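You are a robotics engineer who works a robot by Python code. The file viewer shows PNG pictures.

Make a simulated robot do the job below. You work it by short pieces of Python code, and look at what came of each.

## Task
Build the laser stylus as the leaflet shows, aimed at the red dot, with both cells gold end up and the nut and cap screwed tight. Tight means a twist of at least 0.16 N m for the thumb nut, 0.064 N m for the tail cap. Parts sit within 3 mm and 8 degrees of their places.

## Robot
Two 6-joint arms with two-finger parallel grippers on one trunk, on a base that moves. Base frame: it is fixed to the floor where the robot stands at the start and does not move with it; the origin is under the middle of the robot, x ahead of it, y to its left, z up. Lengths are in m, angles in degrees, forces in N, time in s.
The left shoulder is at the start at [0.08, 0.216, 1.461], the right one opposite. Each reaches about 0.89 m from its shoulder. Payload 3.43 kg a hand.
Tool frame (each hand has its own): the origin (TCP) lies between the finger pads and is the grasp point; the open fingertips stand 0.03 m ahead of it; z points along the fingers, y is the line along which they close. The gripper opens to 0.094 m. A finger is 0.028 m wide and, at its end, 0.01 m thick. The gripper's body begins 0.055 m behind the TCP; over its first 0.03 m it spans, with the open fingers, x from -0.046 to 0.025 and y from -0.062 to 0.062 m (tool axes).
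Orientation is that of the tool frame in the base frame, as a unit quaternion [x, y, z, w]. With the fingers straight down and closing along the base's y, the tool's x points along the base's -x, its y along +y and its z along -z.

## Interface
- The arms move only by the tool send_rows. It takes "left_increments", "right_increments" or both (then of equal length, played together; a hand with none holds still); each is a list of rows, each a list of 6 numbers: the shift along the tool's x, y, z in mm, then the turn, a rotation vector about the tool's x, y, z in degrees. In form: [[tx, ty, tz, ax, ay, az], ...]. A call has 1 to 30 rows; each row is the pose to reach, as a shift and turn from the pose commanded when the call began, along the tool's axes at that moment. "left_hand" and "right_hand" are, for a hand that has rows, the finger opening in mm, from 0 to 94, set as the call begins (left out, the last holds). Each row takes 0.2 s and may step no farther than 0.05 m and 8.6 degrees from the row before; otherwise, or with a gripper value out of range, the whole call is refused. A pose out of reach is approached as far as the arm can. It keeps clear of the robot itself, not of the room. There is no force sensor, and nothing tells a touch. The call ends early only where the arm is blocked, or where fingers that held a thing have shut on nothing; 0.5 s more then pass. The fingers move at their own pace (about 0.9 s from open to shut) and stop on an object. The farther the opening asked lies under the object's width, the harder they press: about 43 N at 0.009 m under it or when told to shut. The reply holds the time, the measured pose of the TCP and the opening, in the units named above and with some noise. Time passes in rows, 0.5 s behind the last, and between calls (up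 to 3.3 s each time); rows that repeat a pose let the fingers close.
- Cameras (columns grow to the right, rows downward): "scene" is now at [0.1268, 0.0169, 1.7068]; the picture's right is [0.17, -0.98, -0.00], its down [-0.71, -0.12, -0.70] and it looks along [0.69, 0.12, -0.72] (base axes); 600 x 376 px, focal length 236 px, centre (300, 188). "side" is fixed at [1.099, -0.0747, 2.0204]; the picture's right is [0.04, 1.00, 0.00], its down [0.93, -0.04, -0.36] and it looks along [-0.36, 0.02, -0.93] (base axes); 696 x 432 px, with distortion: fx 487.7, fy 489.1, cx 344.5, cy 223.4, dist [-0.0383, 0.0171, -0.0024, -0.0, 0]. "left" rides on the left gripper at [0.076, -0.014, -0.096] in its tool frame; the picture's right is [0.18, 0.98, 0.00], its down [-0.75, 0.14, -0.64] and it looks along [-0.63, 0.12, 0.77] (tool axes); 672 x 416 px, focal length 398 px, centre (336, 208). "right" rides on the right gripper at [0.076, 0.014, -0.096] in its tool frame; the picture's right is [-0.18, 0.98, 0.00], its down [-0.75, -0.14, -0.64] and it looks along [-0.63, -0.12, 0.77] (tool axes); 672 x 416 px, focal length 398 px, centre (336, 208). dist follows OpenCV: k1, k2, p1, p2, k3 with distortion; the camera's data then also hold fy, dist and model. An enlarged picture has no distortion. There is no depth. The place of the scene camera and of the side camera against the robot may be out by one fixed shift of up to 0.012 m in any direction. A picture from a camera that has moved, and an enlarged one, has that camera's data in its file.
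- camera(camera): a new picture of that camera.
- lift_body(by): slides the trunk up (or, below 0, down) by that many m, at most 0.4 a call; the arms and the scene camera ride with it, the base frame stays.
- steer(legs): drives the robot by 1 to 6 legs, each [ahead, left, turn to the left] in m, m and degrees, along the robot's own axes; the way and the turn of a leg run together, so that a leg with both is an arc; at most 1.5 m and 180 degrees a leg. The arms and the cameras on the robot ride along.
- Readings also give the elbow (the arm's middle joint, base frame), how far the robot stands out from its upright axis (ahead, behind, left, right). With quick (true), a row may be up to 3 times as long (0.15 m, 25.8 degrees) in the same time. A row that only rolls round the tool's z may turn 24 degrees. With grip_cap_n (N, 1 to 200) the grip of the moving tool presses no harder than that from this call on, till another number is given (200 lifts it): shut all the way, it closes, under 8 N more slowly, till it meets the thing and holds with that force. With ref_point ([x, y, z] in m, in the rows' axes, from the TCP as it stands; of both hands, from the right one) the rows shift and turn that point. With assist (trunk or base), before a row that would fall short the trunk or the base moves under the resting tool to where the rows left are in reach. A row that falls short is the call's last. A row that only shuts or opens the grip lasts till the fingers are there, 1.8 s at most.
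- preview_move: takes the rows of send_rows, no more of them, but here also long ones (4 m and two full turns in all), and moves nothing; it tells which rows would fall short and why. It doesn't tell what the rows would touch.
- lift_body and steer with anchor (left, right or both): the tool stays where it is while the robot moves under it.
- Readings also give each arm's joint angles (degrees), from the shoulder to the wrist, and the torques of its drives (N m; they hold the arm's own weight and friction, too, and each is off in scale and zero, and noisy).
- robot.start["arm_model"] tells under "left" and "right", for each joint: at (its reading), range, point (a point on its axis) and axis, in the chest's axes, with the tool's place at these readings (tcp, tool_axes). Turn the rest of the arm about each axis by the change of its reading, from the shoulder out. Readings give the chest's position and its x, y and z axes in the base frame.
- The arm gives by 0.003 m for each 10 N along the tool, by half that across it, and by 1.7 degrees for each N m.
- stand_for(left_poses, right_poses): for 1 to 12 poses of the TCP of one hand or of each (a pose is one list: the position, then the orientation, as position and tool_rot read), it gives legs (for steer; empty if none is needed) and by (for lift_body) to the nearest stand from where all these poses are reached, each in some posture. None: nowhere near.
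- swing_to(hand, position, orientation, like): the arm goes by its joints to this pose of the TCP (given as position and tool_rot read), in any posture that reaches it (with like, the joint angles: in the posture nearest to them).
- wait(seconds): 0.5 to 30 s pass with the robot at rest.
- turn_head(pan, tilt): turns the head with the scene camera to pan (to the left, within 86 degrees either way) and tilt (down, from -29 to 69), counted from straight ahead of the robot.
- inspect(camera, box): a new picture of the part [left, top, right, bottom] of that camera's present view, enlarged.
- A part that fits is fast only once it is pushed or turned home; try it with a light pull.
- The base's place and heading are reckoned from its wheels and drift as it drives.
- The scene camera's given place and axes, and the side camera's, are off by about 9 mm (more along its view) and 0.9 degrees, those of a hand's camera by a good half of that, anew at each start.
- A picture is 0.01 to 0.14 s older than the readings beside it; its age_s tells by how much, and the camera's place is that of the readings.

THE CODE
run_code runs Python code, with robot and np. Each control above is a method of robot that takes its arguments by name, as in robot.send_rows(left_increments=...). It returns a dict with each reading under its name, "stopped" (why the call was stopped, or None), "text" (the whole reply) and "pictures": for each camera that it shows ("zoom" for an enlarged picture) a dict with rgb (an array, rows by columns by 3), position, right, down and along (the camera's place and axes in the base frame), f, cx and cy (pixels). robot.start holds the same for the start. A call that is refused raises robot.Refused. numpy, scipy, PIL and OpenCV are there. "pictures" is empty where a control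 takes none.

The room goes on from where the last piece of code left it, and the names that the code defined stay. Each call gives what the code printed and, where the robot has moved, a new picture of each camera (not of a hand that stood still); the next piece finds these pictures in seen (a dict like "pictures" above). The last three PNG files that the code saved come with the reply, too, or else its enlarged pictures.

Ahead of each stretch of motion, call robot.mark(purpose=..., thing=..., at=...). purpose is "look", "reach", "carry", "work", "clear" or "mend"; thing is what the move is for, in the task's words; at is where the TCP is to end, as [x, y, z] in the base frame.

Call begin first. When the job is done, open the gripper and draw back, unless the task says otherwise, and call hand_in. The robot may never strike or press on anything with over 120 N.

Request:
begin()

```text
The code runs in /workdir/runs/start0.
t: 0.0
left_position: [0.476, 0.2552, 0.9994]
left_tool_rot: [0.001, 1.0, 0.0, 0.0]
left_gripper_width: 0.0944
left_joint angles: [5.7, 8.9, 0.0, 105.3, 0.0, -114.2, -5.7]
left_joint torques: [-0.7, 10.6, -0.42, 6.39, 0.06, -0.06, -0.03]
left_elbow: [0.172, 0.2235, 1.1079]
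right_position: [0.5378, -0.635, 1.0989]
right_tool_rot: [0.0, 1.0, 0.0, 0.0]
right_gripper_width: 0.0939
right_joint angles: [42.5, 50.6, 0.0, 54.2, 0.0, -104.8, -42.5]
right_joint torques: [-0.34, 22.97, 1.01, 7.1, -0.13, -0.47, -0.11]
right_elbow: [0.3007, -0.42, 1.258]
trunk travel left (down, up): [-0.792, 0.048]
robot x, y, heading: [0.0006, -0.0032, -0.1]
stands out: [0.591, 0.332, 0.317, 0.696]
chest position: [0.0009, -0.0006, 1.4611]
chest axes: [[1.0, 0.0, -0.0002], [0.0, 1.0, 0.0001], [0.0002, -0.0001, 1.0]]
head pan, tilt: [10.0, 45.8]
at 0 s; pictures: scene, right, left, side
```

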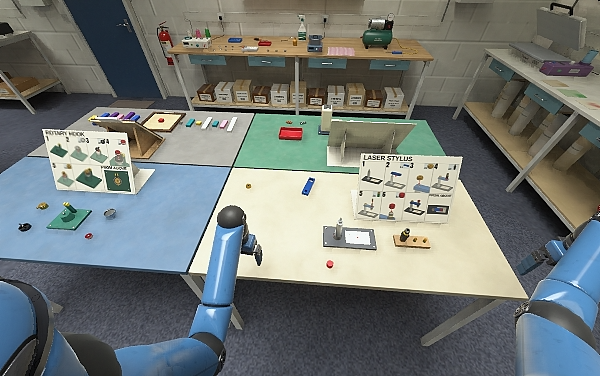

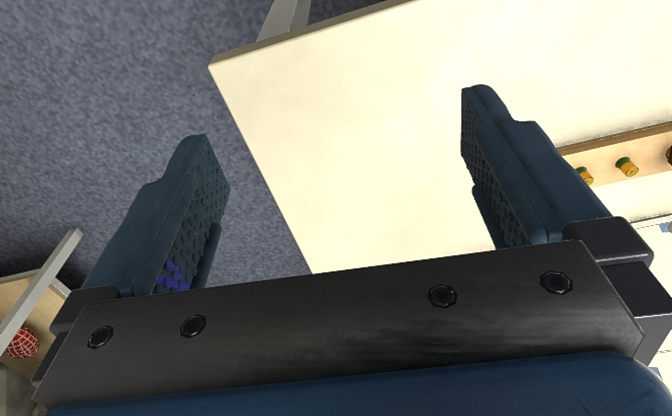

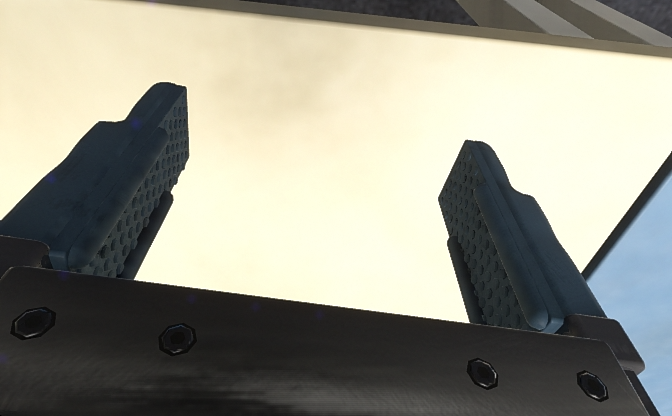

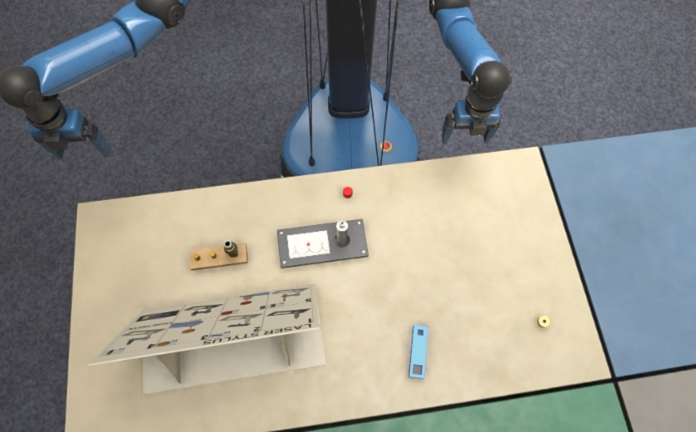

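```python
from PIL import Image
def save(p,name,scale=1):
    im=Image.fromarray(np.asarray(p['rgb']).astype('uint8'))
    if scale!=1: im=im.resize((int(im.width*scale),int(im.height*scale)),Image.LANCZOS)
    im.save(name)
r=robot.inspect(camera='scene',box=[350,148,470,228]); z=r['pictures']['zoom']; print(z['rgb'].shape, {k:v for k,v in z.items() if k!='rgb'}); save(z,'a.png',1.5)
print(r['text'])
print(robot.start['arm_model'])
print(robot.start.keys())
```

```text
(376, 600, 3) {'position': array([0.1268, 0.0169, 1.7068]), 'right': array([ 1.744e-01, -9.847e-01, -1.000e-04]), 'down': array([-0.7061, -0.1249, -0.697 ]), 'along': array([ 0.6863,  0.1216, -0.7171]), 'f': 1111.4, 'cx': -217.0, 'cy': 188.0, 'age_s': 0.046}
4.70 times; it has an f, cx and cy of its own
{'left': {'at': [5.65, 8.93, 0.0, 105.27, -0.03, -114.19, -5.72], 'range': [[-107.0, 107.0], [-66.0, 124.0], [0.0, 0.0], [2.0, 147.0], [-164.0, 164.0], [-115.0, 115.0], [-172.0, 172.0]], 'point': [[0.0796, 0.2158, 0.1021], [0.0796, 0.2158, 0.0002], [0.0965, 0.2174, -0.1072], [0.1721, 0.2249, -0.3521], [0.2794, 0.2355, -0.3441], [0.4754, 0.2549, -0.2556], [0.4755, 0.2549, -0.3256]], 'axis': [[-0.0002, 0.0001, 1.0], [0.0985, -0.9951, 0.0001], [0.0, 0.0, 0.0], [0.0985, -0.9951, 0.0001], [-0.9076, -0.0899, -0.4101], [0.0987, -0.9951, -0.0003], [-0.0004, -0.0004, 1.0]], 'slides': [False, False, False, False, False, False, False], 'tcp': [0.4755, 0.255, -0.4606], 'tool_axes': [[-1.0, 0.001, -0.0004], [0.001, 1.0, 0.0004], [0.0004, 0.0004, -1.0]]}, 'right': {'at': [42.48, 50.59, 0.0, 54.23, 0.0, -104.82, -42.48], 'range': [[-107.0, 107.0], [-66.0, 124.0], [0.0, 0.0], [2.0, 147.0], [-164.0, 164.0], [-115.0, 115.0], [-172.0, 172.0]], 'point': [[0.0796, -0.2155, 0.1021], [0.0796, -0.2155, 0.0002], [0.1416, -0.2722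, -0.0688], [0.3035, -0.4205, -0.2012], [0.383, -0.4933, -0.2109], [0.5369, -0.6342, -0.1557], [0.5369, -0.6342, -0.2257]], 'axis': [[0.0002, -0.0001, -1.0], [-0.6754, -0.7375, -0.0001], [0.0, 0.0, 0.0], [-0.6754, -0.7375, -0.0001], [0.7129, -0.6529, 0.256], [-0.6754, -0.7374, 0.0], [0.0002, -0.0001, -1.0]], 'slides': [False, False, False, False, False, False, False], 'tcp': [0.5369, -0.6343, -0.3607], 'tool_axes': [[-1.0, 0.0, -0.0002], [0.0, 1.0, -0.0001], [0.0002, -0.0001, -1.0]]}}
dict_keys(['stopped', 'text', 't', 'left_position', 'left_tool_rot', 'left_gripper_width', 'left_joint angles', 'left_joint torques', 'left_elbow', 'right_position', 'right_tool_rot', 'right_gripper_width', 'right_joint angles', 'right_joint torques', 'right_elbow', 'trunk travel left (down, up)', 'robot x, y, heading', 'stands out', 'chest position', 'chest axes', 'head pan, tilt', 'pictures', 'arm_model'])
at 0 s; pictures: a.png
```

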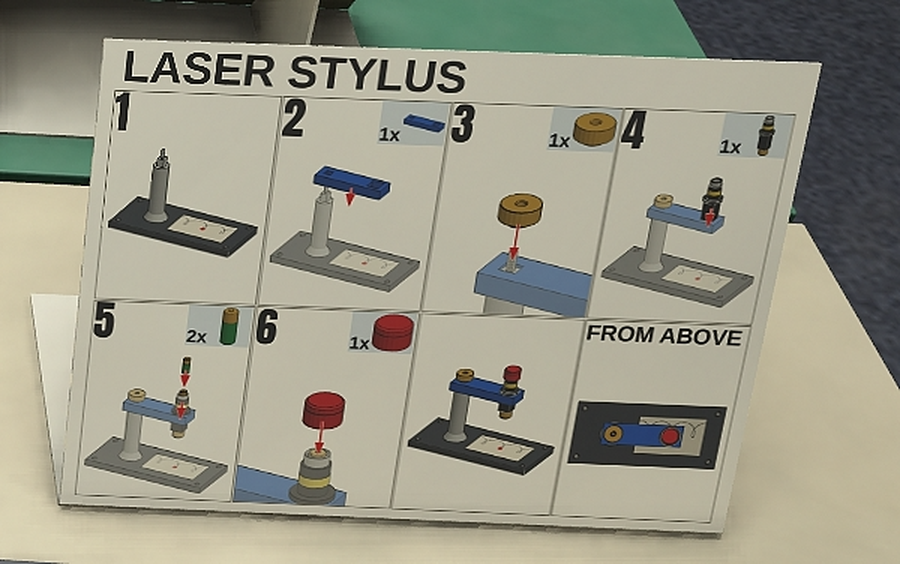

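```python
def zoom(cam,box,name=None,scale=1.5):
    r=robot.inspect(camera=cam,box=[float(b) for b in box]); z=r['pictures']['zoom']
    if name: save(z,name,scale)
    return z
zoom('scene',[358,158,418,195],'a.png',2)
zoom('scene',[402,158,462,195],'b.png',2)
zoom('scene',[355,186,415,223],'c.png',2)
```

```text
at 0 s; pictures: a.png, b.png, c.png
```

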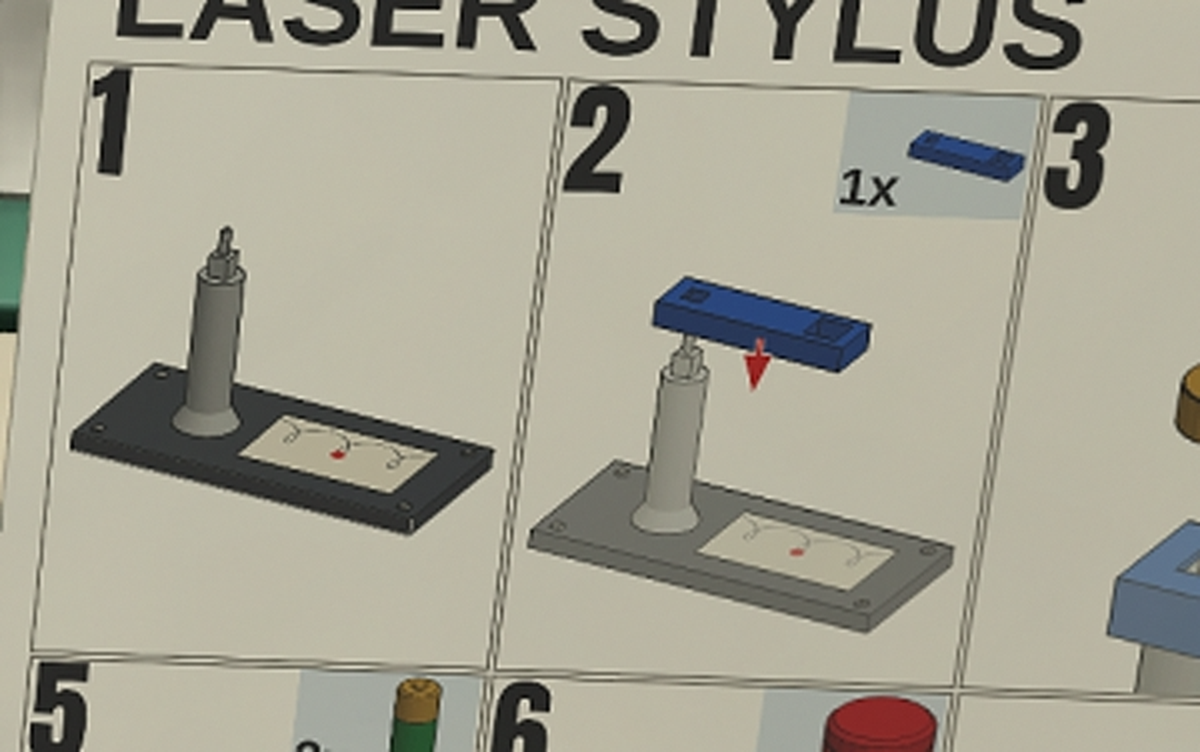

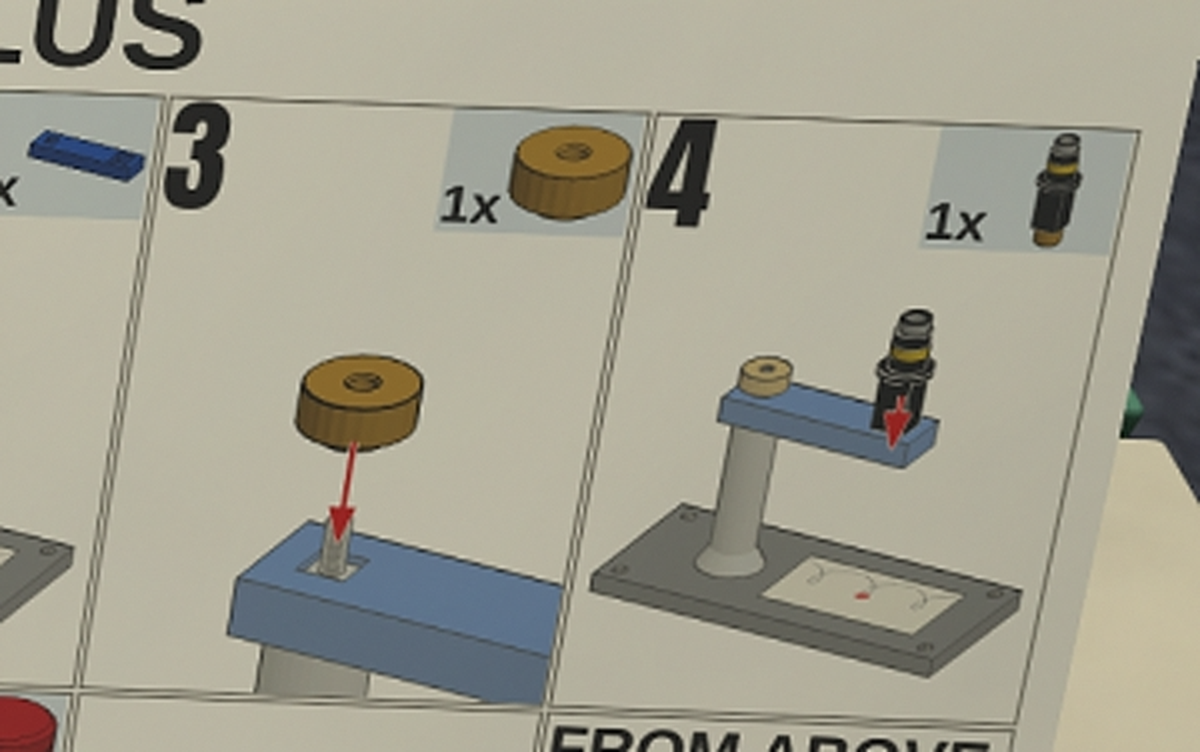

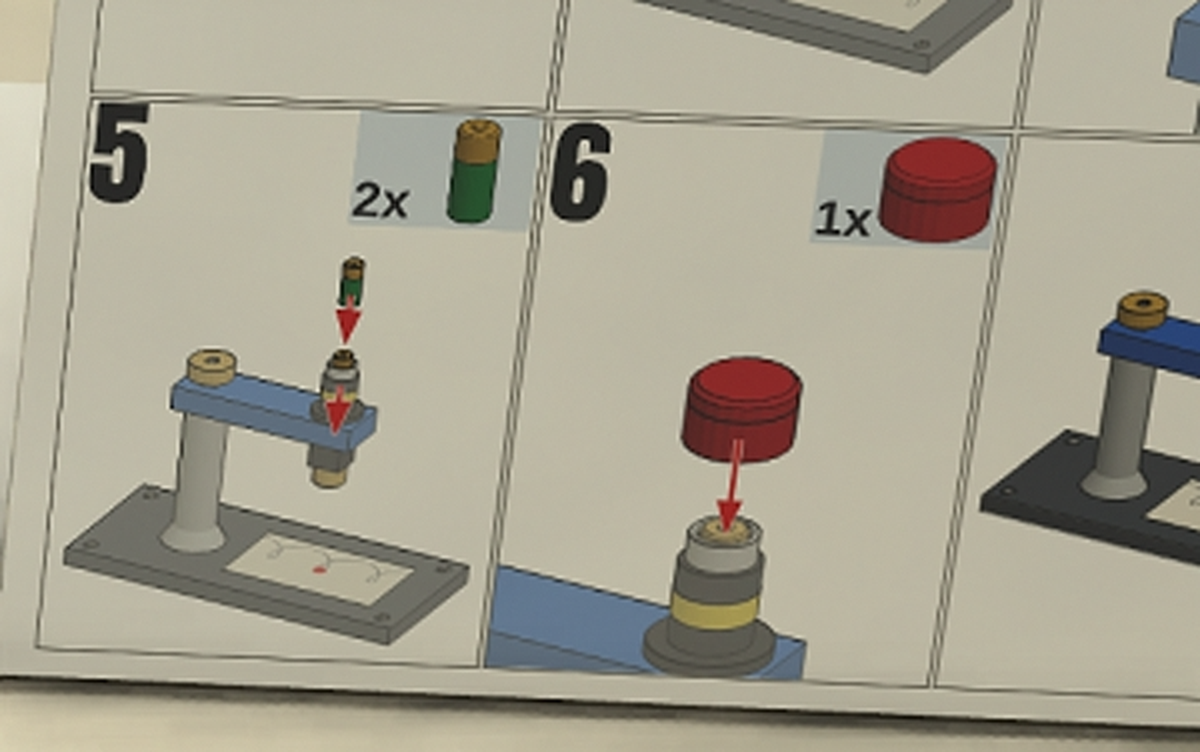

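```python
zoom('scene',[400,188,460,225],'a.png',2)
zs1=zoom('scene',[315,212,385,256],'b.png',2)
zs2=zoom('scene',[380,215,440,255],'c.png',2)
```

```text
at 0 s; pictures: a.png, b.png, c.png
```

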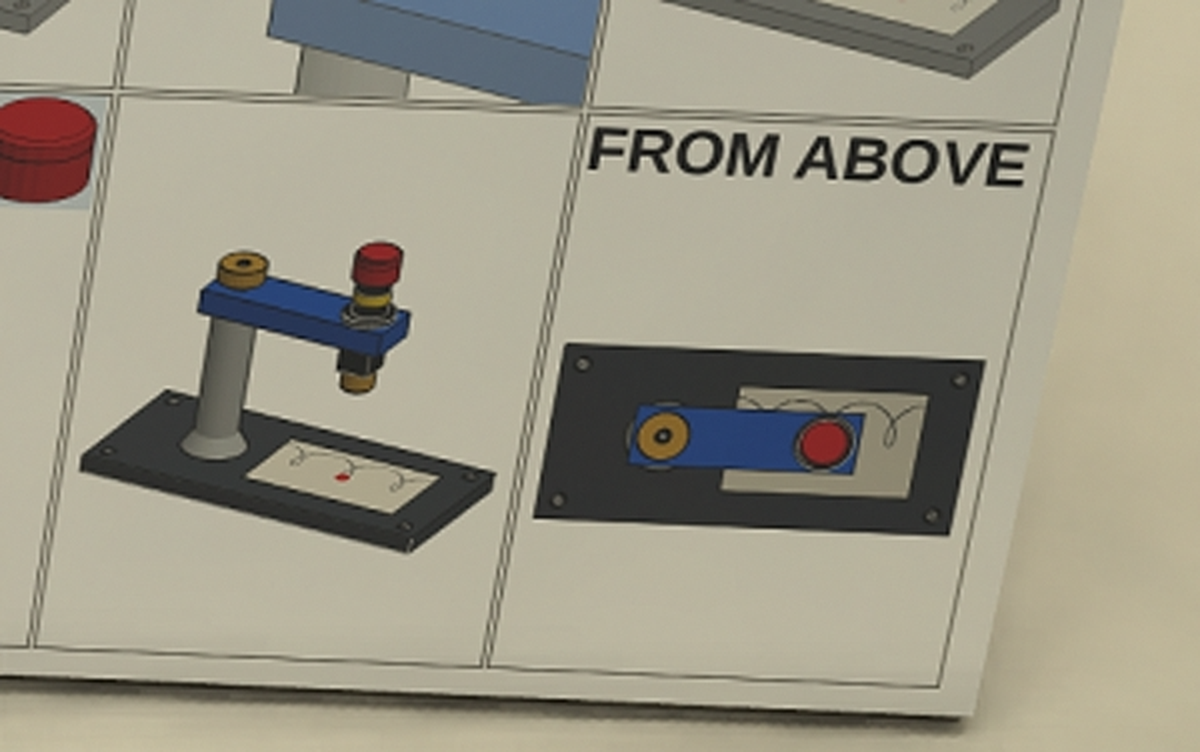

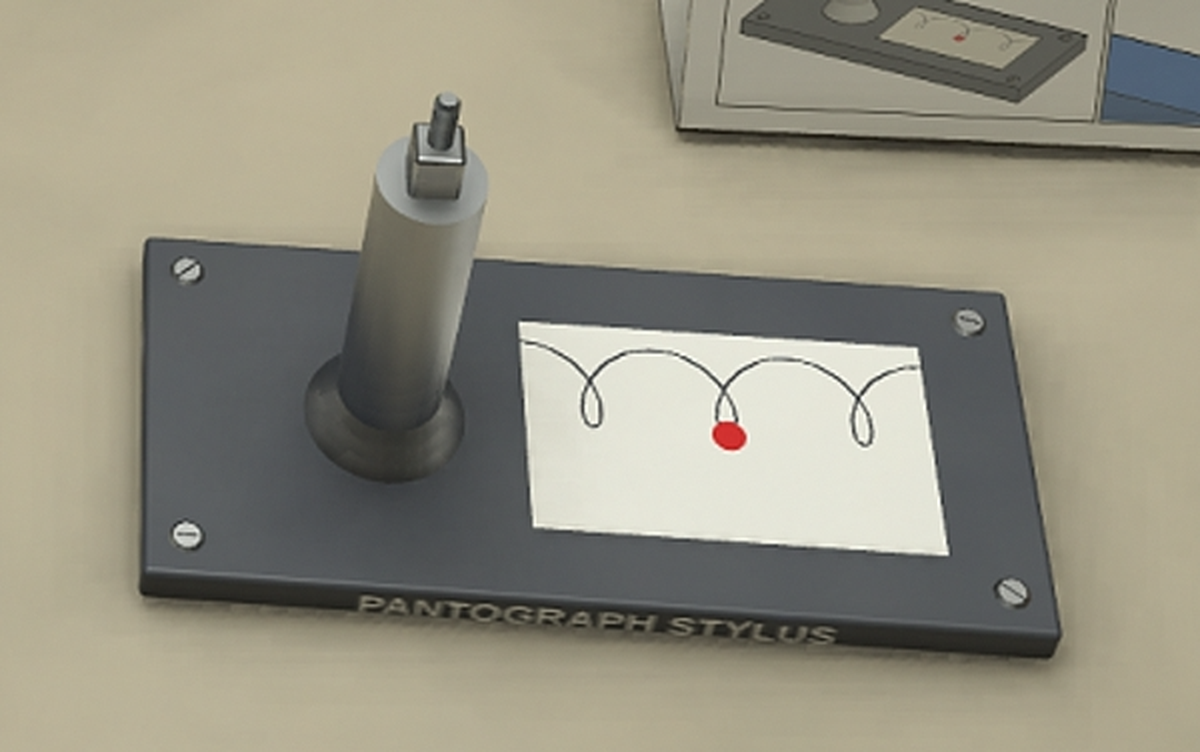

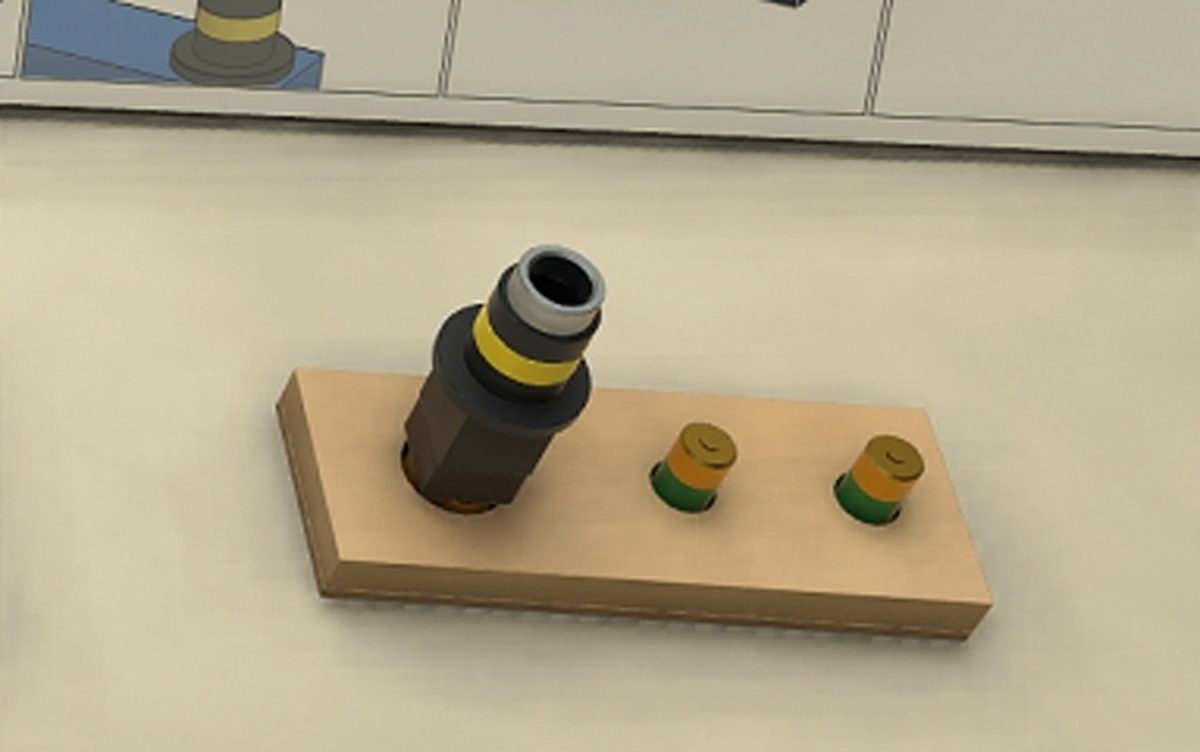

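```python
zd1=zoom('side',[268,200,384,272],'a.png',1.6)
zd2=zoom('side',[165,220,281,292],'b.png',1.6)
zd3=zoom('side',[360,315,476,387],'c.png',1.6)
```

```text
at 0 s; pictures: a.png, b.png, c.png
```

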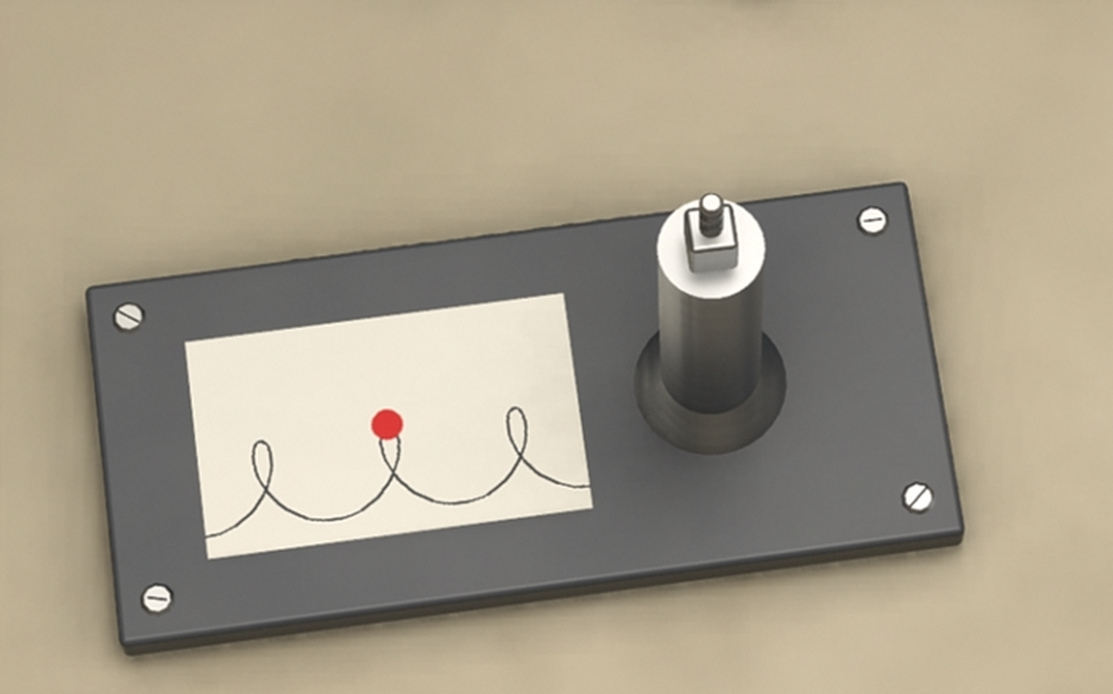

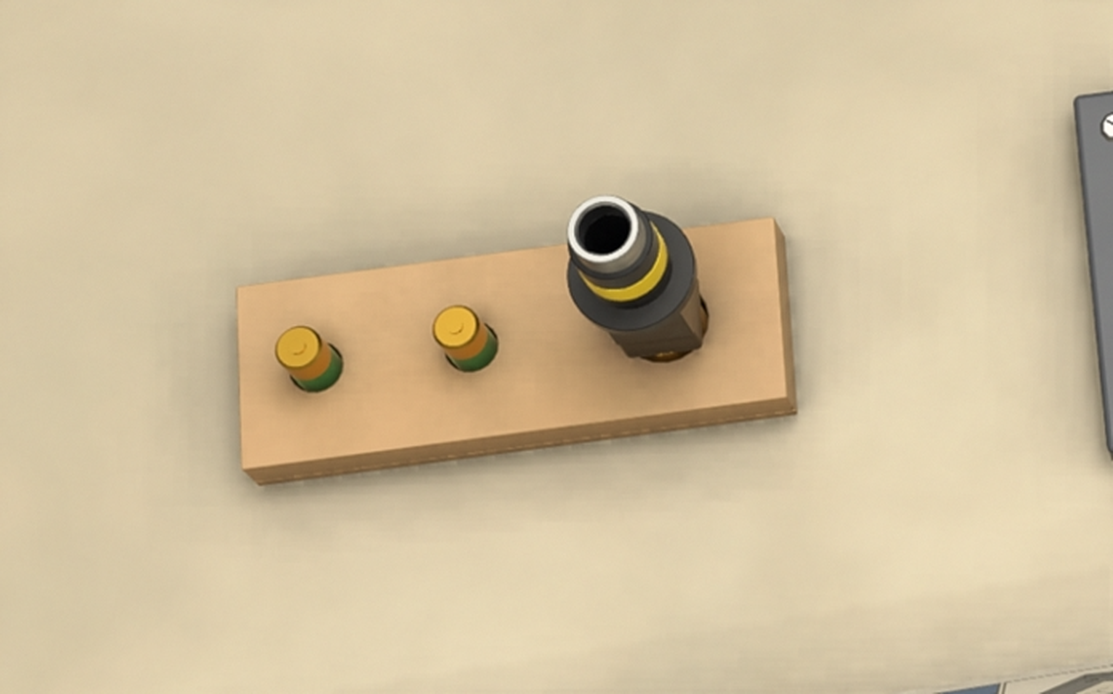

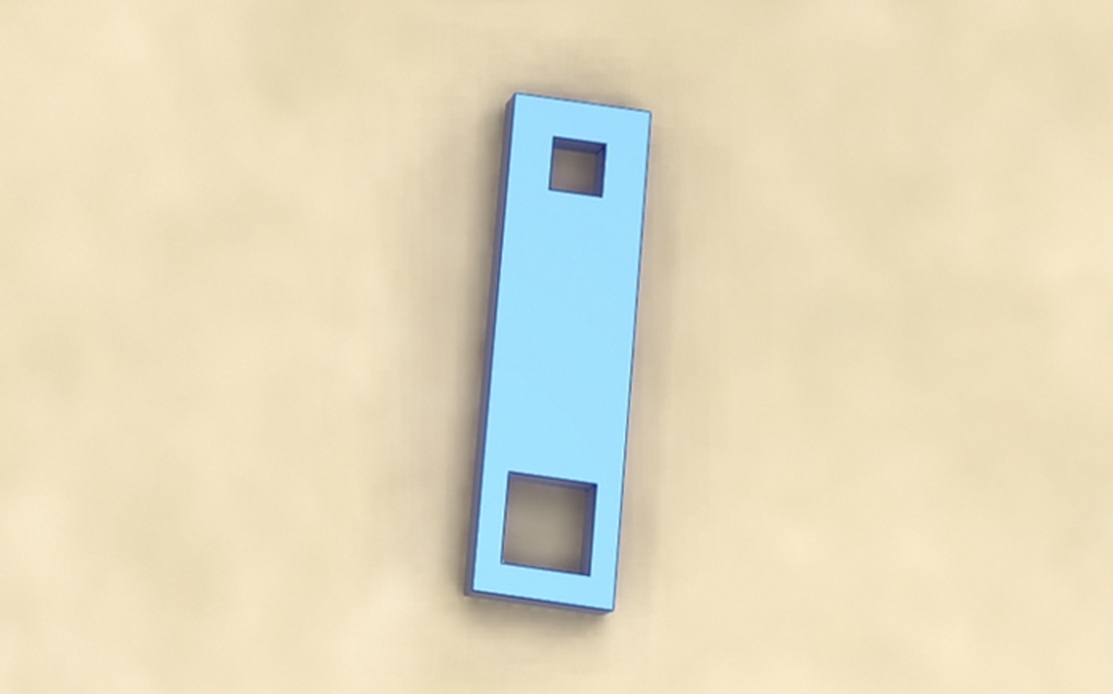

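```python
zd4=zoom('side',[486,285,602,357],'a.png',1.6)
zd5=zoom('side',[290,156,406,228],'b.png',1.6)
zs3=zoom('scene',[280,166,340,204],'c.png',2)
```

```text
at 0 s; pictures: a.png, b.png, c.png
```

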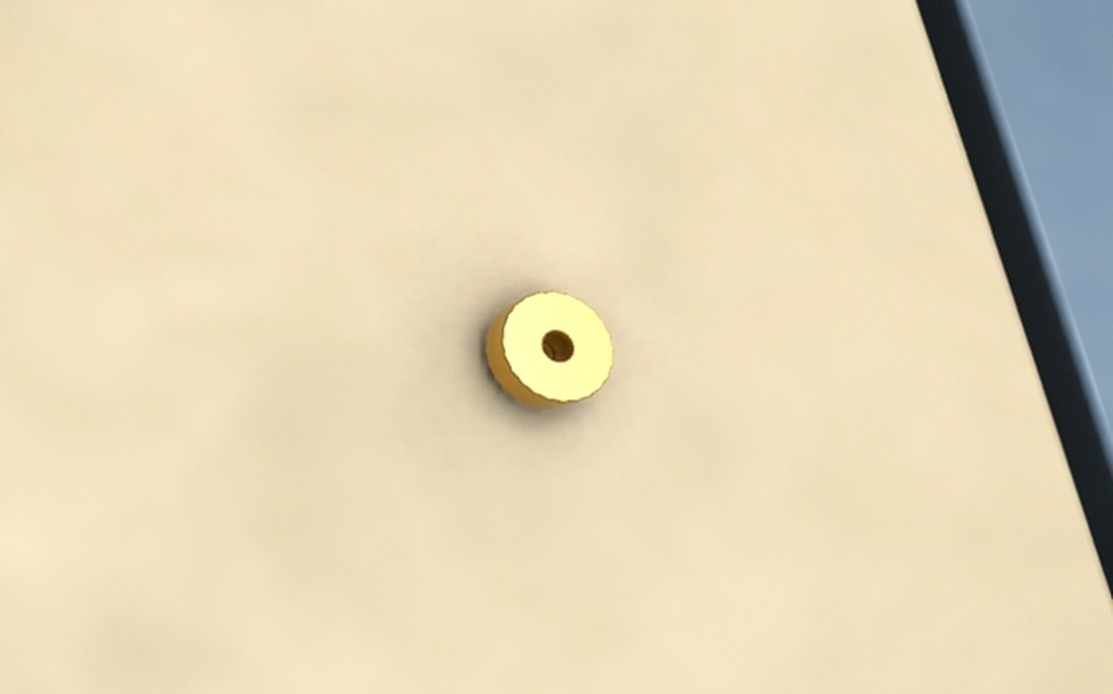

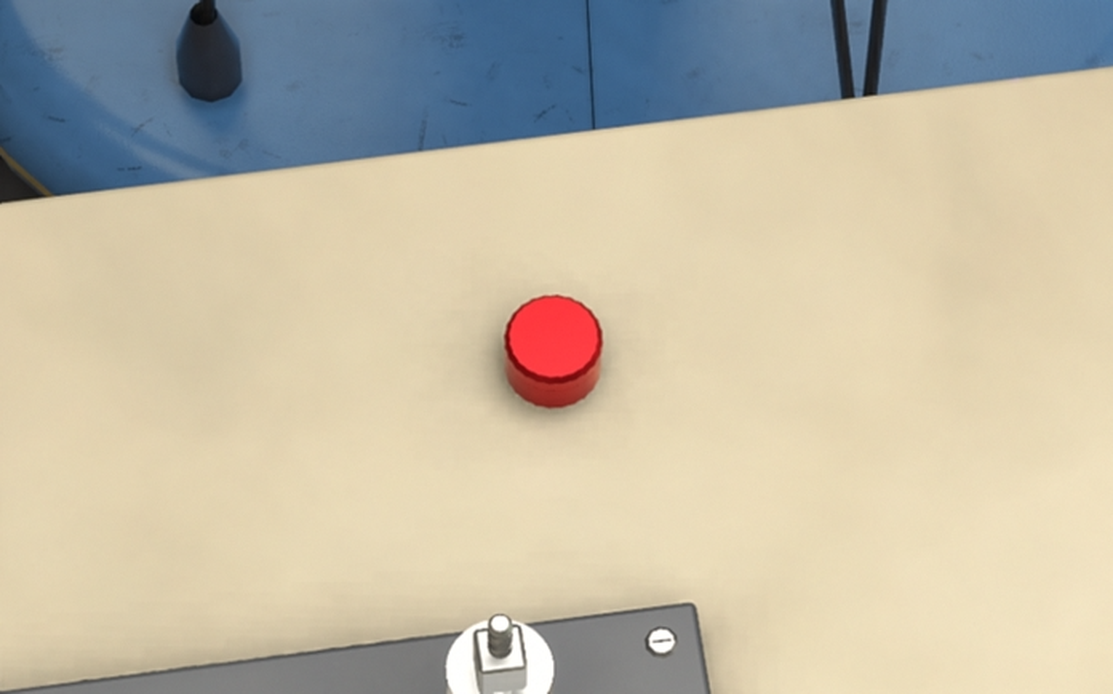

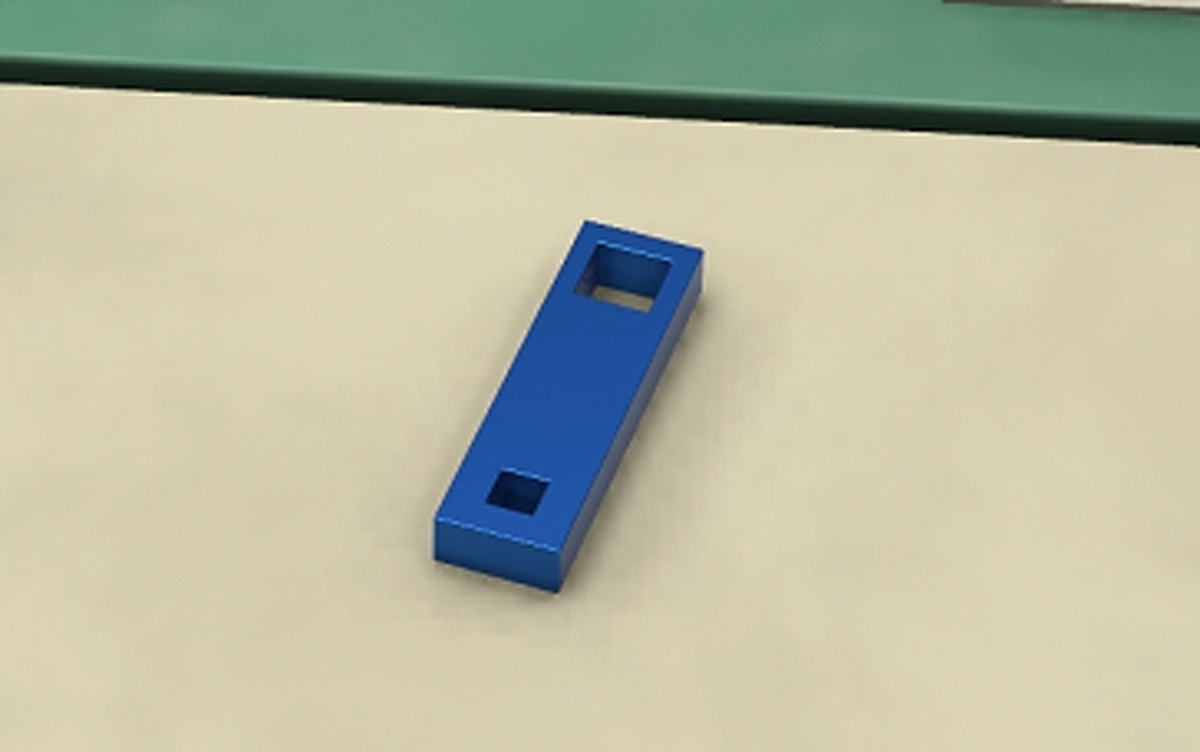

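```python
zs4=zoom('scene',[219,166,279,204],'a.png',2)
zs5=zoom('scene',[300,245,360,283],'b.png',2)
for z in (zs1,zs2,zs3,zs4,zs5,zd1,zd2,zd3,zd4,zd5): print(z['rgb'].shape,{k:v for k,v in z.items() if k!='rgb'})
```

```text
(376, 600, 3) {'position': array([0.1268, 0.0169, 1.7068]), 'right': array([ 1.744e-01, -9.847e-01, -1.000e-04]), 'down': array([-0.7061, -0.1249, -0.697 ]), 'along': array([ 0.6863,  0.1216, -0.7171]), 'f': 2020.8, 'cx': -127.3, 'cy': -205.1, 'age_s': 0.046}
(376, 600, 3) {'position': array([0.1268, 0.0169, 1.7068]), 'right': array([ 1.744e-01, -9.847e-01, -1.000e-04]), 'down': array([-0.7061, -0.1249, -0.697 ]), 'along': array([ 0.6863,  0.1216, -0.7171]), 'f': 2222.9, 'cx': -734.0, 'cy': -253.8, 'age_s': 0.046}
(376, 600, 3) {'position': array([0.1268, 0.0169, 1.7068]), 'right': array([ 1.744e-01, -9.847e-01, -1.000e-04]), 'down': array([-0.7061, -0.1249, -0.697 ]), 'along': array([ 0.6863,  0.1216, -0.7171]), 'f': 2339.9, 'cx': 201.1, 'cy': 217.7, 'age_s': 0.046}
(376, 600, 3) {'position': array([0.1268, 0.0169, 1.7068]), 'right': array([ 1.744e-01, -9.847e-01, -1.000e-04]), 'down': array([-0.7061, -0.1249, -0.697 ]), 'along': array([ 0.6863,  0.1216, -0.7171]), 'f': 2339.9, 'cx': 804.6, 'cy': 217.7, 'age_s': 0.046}
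(376, 600, 3) {'position': array([0.1268, 0.0169, 1.7068]), 'right': array([ 1.744e-01, -9.847e-01, -1.000e-04]), 'down': array([-0.7061, -0.1249, -0.697 ]), 'along': array([ 0.6863,  0.1216, -0.7171]), 'f': 2339.9, 'cx': 3.2, 'cy': -564.0, 'age_s': 0.046}
(434, 696, 3) {'position': array([ 1.099 , -0.0747,  2.0204]), 'right': array([0.0419, 0.9991, 0.    ]), 'down': array([ 0.932 , -0.0391, -0.3605]), 'along': array([-0.3601,  0.0151, -0.9328]), 'f': 2923.3, 'cx': 459.1, 'cy': 141.3, 'age_s': 0.044}
(434, 696, 3) {'position': array([ 1.099 , -0.0747,  2.0204]), 'right': array([0.0419, 0.9991, 0.    ]), 'down': array([ 0.932 , -0.0391, -0.3605]), 'along': array([-0.3601,  0.0151, -0.9328]), 'f': 2898.3, 'cx': 1073.6, 'cy': 22.0, 'age_s': 0.044}
(434, 696, 3) {'position': array([ 1.099 , -0.0747,  2.0204]), 'right': array([0.0419, 0.9991, 0.    ]), 'down': array([ 0.932 , -0.0391, -0.3605]), 'along': array([-0.3601,  0.0151, -0.9328]), 'f': 2896.3, 'cx': -92.0, 'cy': -544.0, 'age_s': 0.044}
(434, 696, 3) {'position': array([ 1.099 , -0.0747,  2.0204]), 'right': array([0.0419, 0.9991, 0.    ]), 'down': array([ 0.932 , -0.0391, -0.3605]), 'along': array([-0.3601,  0.0151, -0.9328]), 'f': 2857.8, 'cx': -832.6, 'cy': -360.8, 'age_s': 0.044}
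(434, 696, 3) {'position': array([ 1.099 , -0.0747,  2.0204]), 'right': array([0.0419, 0.9991, 0.    ]), 'down': array([ 0.932 , -0.0391, -0.3605]), 'along': array([-0.3601,  0.0151, -0.9328]), 'f': 2923.3, 'cx': 327.0, 'cy': 404.7, 'age_s': 0.044}
at 0 s; pictures: a.png, b.png
```

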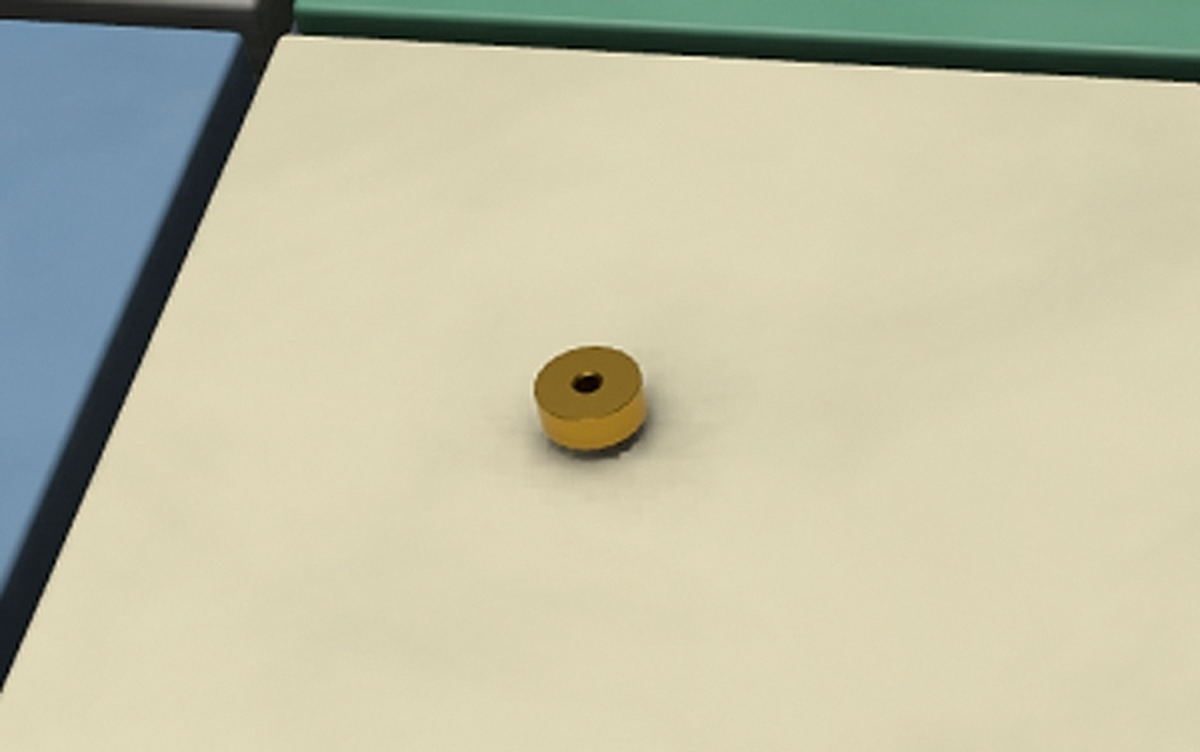

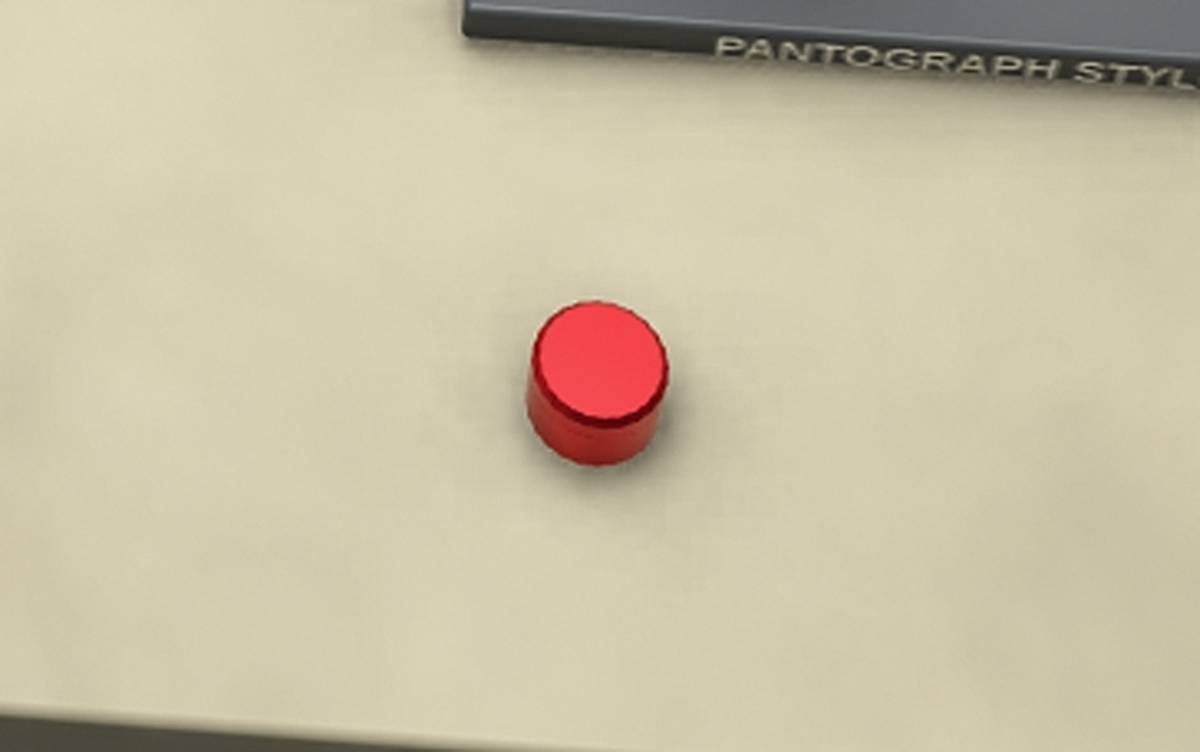

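```python
from scipy.spatial.transform import Rotation as Rot
from scipy.optimize import least_squares
import cv2
def ray(p,uv,s=1):
    u=(uv[0]+0.5)/s-0.5 if False else uv[0]/s; v=uv[1]/s
    d=np.array(p['along'])+np.array(p['right'])*(u-p['cx'])/p['f']+np.array(p['down'])*(v-p['cy'])/p['f']
    return np.array(p['position'],float),d/np.linalg.norm(d)
def tri(rays):
    A=np.zeros((3,3));b=np.zeros(3)
    for o,d in rays:
        M=np.eye(3)-np.outer(d,d);A+=M;b+=M@o
    X=np.linalg.solve(A,b)
    return X,[np.linalg.norm(np.cross(X-o,d)) for o,d in rays]
def onz(p,uv,z,s=1):
    o,d=ray(p,uv,s); return o+d*(z-o[2])/d[2]
def proj(p,X,s=1):
    q=np.array(X)-p['position']; a=q@p['along']
    return np.array([p['cx']+p['f']*(q@p['right'])/a,p['cy']+p['f']*(q@p['down'])/a])*s
C={'sFL':(zs1,(187,269),zd1,(918,496)),'sFR':(zs1,(968,320),zd1,(157,598)),'sNL':(zs1,(187,534),zd1,(872,220)),'sNR':(zs1,(1012,591),zd1,(128,316)),
'dot':(zs1,(730,436),zd1,(387,424)),'pFL':(zs1,(519,322),zd1,(593,508)),'pFR':(zs1,(918,348),zd1,(207,559)),'pNL':(zs1,(533,526),zd1,(564,293)),'pNR':(zs1,(949,555),zd1,(185,342)),
'stud':(zs1,(447,100),zd1,(711,203)),'barrel':(zs2,(561,277),zd2,(603,229)),'c1':(zs2,(709,443),zd2,(456,326)),'c2':(zs2,(895,456),zd2,(298,346)),
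'wFL':(zs2,(297,368),zd2,(786,397)),'wFR':(zs2,(925,408),zd2,(243,468)),'wNL':(zs2,(339,560),zd2,(775,218)),'wNR':(zs2,(992,604),zd2,(237,289)),
'aFL':(zs3,(586,220),zd3,(613,610)),'aFR':(zs3,(704,251),zd3,(473,590)),'aNL':(zs3,(435,518),zd3,(651,112)),'aNR':(zs3,(560,549),zd3,(515,93)),
'nut':(zs4,(587,382),zd4,(558,346)),'cap':(zs5,(601,361),zd5,(553,337))}
P0={}
for k,(a,ua,b,ub) in C.items():
    X,e=tri([ray(a,ua,2),ray(b,ub,1.6)]);P0[k]=X;print(k,X.round(4),np.round(e,4))
```

```text
sFL [ 7.265e-01 -6.000e-04  8.528e-01] [0.0104 0.0104]
sFR [ 0.747  -0.1976  0.8516] [0.0125 0.0125]
sNL [ 0.6493 -0.0084  0.8546] [0.0106 0.0106]
sNR [ 0.6696 -0.2051  0.8533] [0.0127 0.0127]
dot [ 0.7016 -0.1379  0.8522] [0.0117 0.0117]
pFL [ 0.7264 -0.085   0.8514] [0.0111 0.0111]
pFR [ 0.7367 -0.1849  0.851 ] [0.0123 0.0123]
pNL [ 0.6669 -0.0907  0.8535] [0.0113 0.0113]
pNR [ 0.6771 -0.1904  0.8527] [0.0124 0.0124]
stud [ 0.6923 -0.0526  0.9803] [0.0107 0.0107]
barrel [ 0.7212 -0.3216  0.9293] [0.0138 0.0138]
c1 [ 0.7262 -0.3719  0.8715] [0.0142 0.0142]
c2 [ 0.7303 -0.4119  0.8713] [0.0147 0.0147]
wFL [ 0.7427 -0.2904  0.8538] [0.0133 0.0133]
wFR [ 0.7571 -0.4294  0.8538] [0.0146 0.0146]
wNL [ 0.6934 -0.2946  0.8544] [0.0134 0.0134]
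wNR [ 0.7082 -0.4344  0.8534] [0.0148 0.0148]
aFL [1.037  0.1201 0.8461] [0.0081 0.0081]
aFR [1.031  0.0871 0.8458] [0.0085 0.0085]
aNL [0.9188 0.141  0.8495] [0.008 0.008]
aNR [0.9129 0.1078 0.8505] [0.0086 0.0086]
nut [0.9185 0.42   0.8497] [0.0051 0.0051]
cap [ 0.5619 -0.033   0.861 ] [0.011 0.011]
at 0 s; pictures: none, as the robot has not moved
```

```python
gd1=zoom('side',[415,85,531,157],'a.png',1.6)
gd2=zoom('side',[10,95,126,167],'b.png',1.6)
gs1=zoom('scene',[215,225,295,275],'c.png',2)
```

```text
at 0 s; pictures: a.png, b.png, c.png
```

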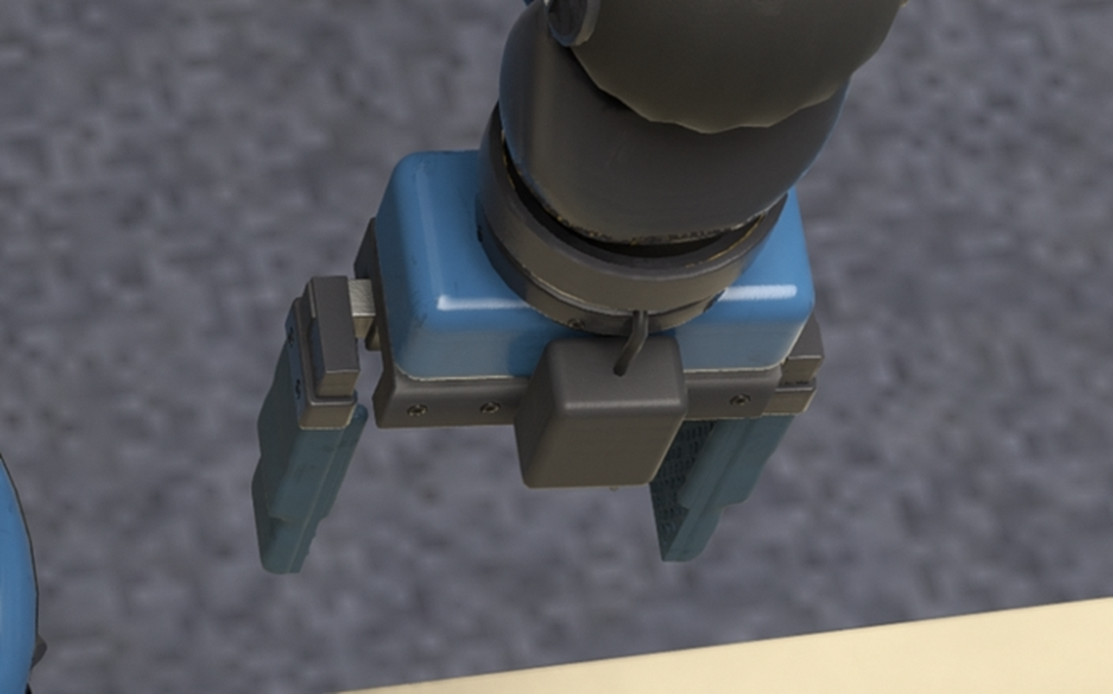

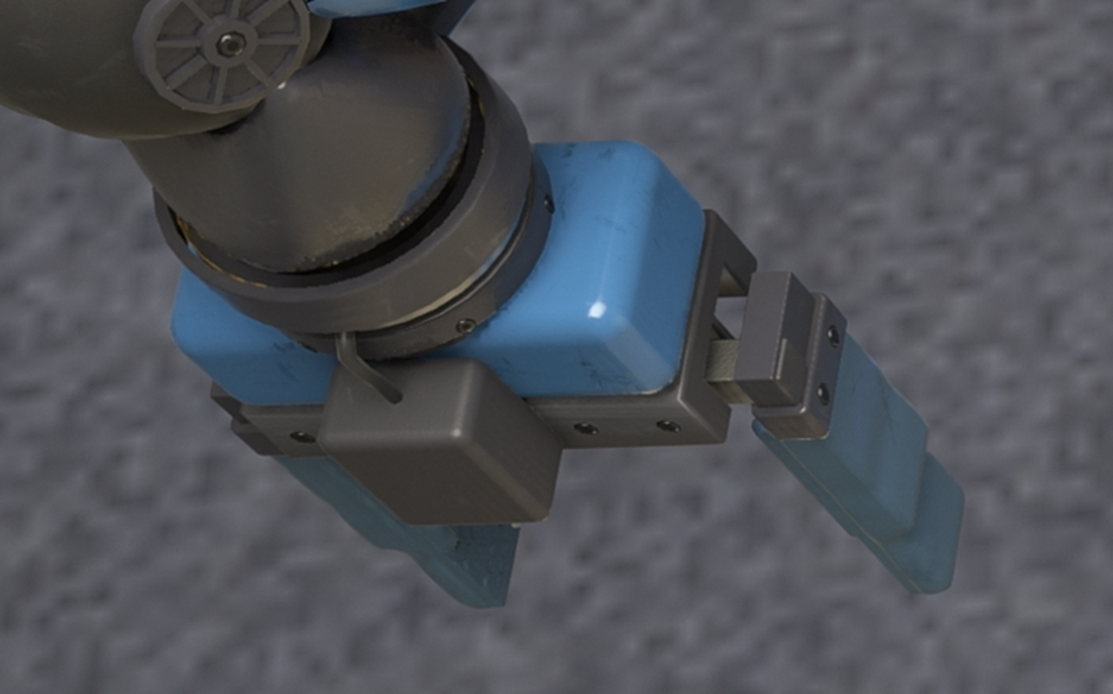

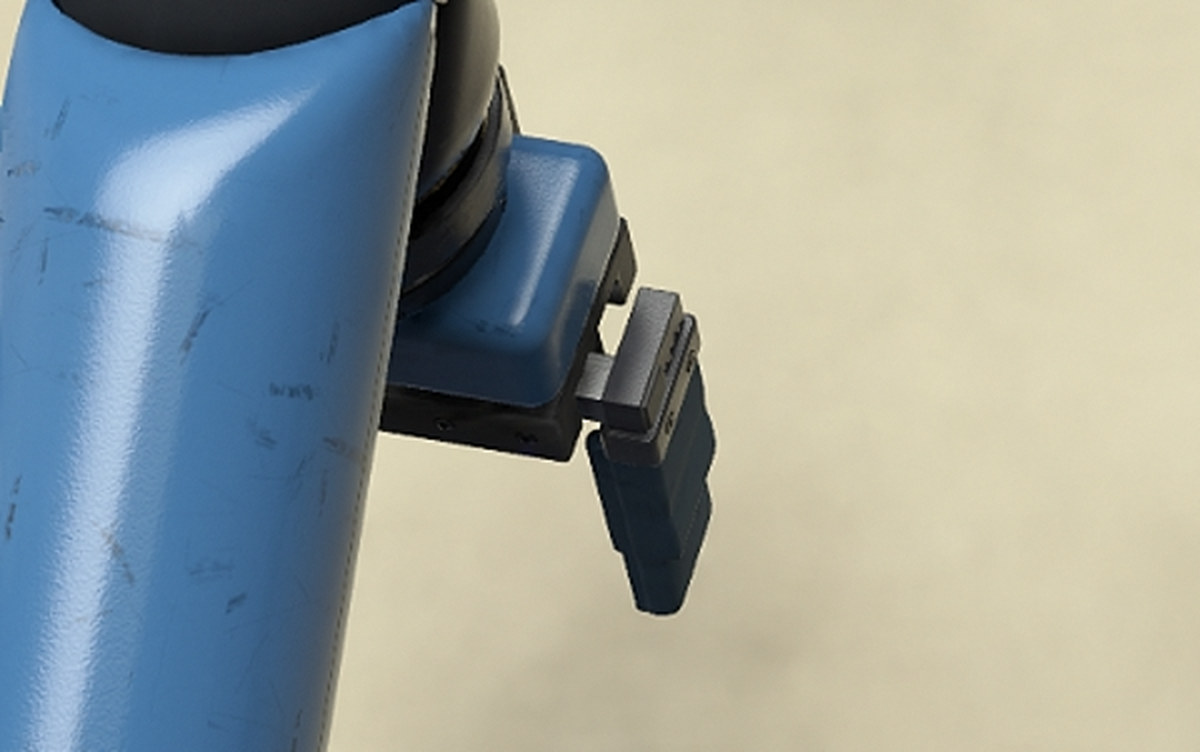

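```python
gs2=zoom('scene',[500,228,590,284],'a.png',2)
hr1=zoom('right',[540,110,672,210],'b.png',1.6)
hl0=robot.camera(camera='left')['pictures']['left']; hr0=robot.camera(camera='right')['pictures']['right']
print({k:v for k,v in hl0.items() if k!='rgb'}); print({k:v for k,v in hr0.items() if k!='rgb'})
save(hl0,'c.png',2)
```

```text
{'position': array([0.4001, 0.2399, 1.0959]), 'right': array([-1.821e-01,  9.833e-01, -5.000e-04]), 'down': array([0.7536, 0.1398, 0.6423]), 'along': array([ 0.6316,  0.1166, -0.7665]), 'f': 398.1, 'cx': 336.0, 'cy': 208.0, 'age_s': 0.037}
{'position': array([ 0.4615, -0.6201,  1.1952]), 'right': array([0.1837, 0.983 , 0.    ]), 'down': array([ 0.7538, -0.1409,  0.6419]), 'along': array([ 0.631 , -0.1179, -0.7668]), 'f': 398.1, 'cx': 336.0, 'cy': 208.0, 'age_s': 0.049}
at 0 s; pictures: a.png, b.png, c.png
```

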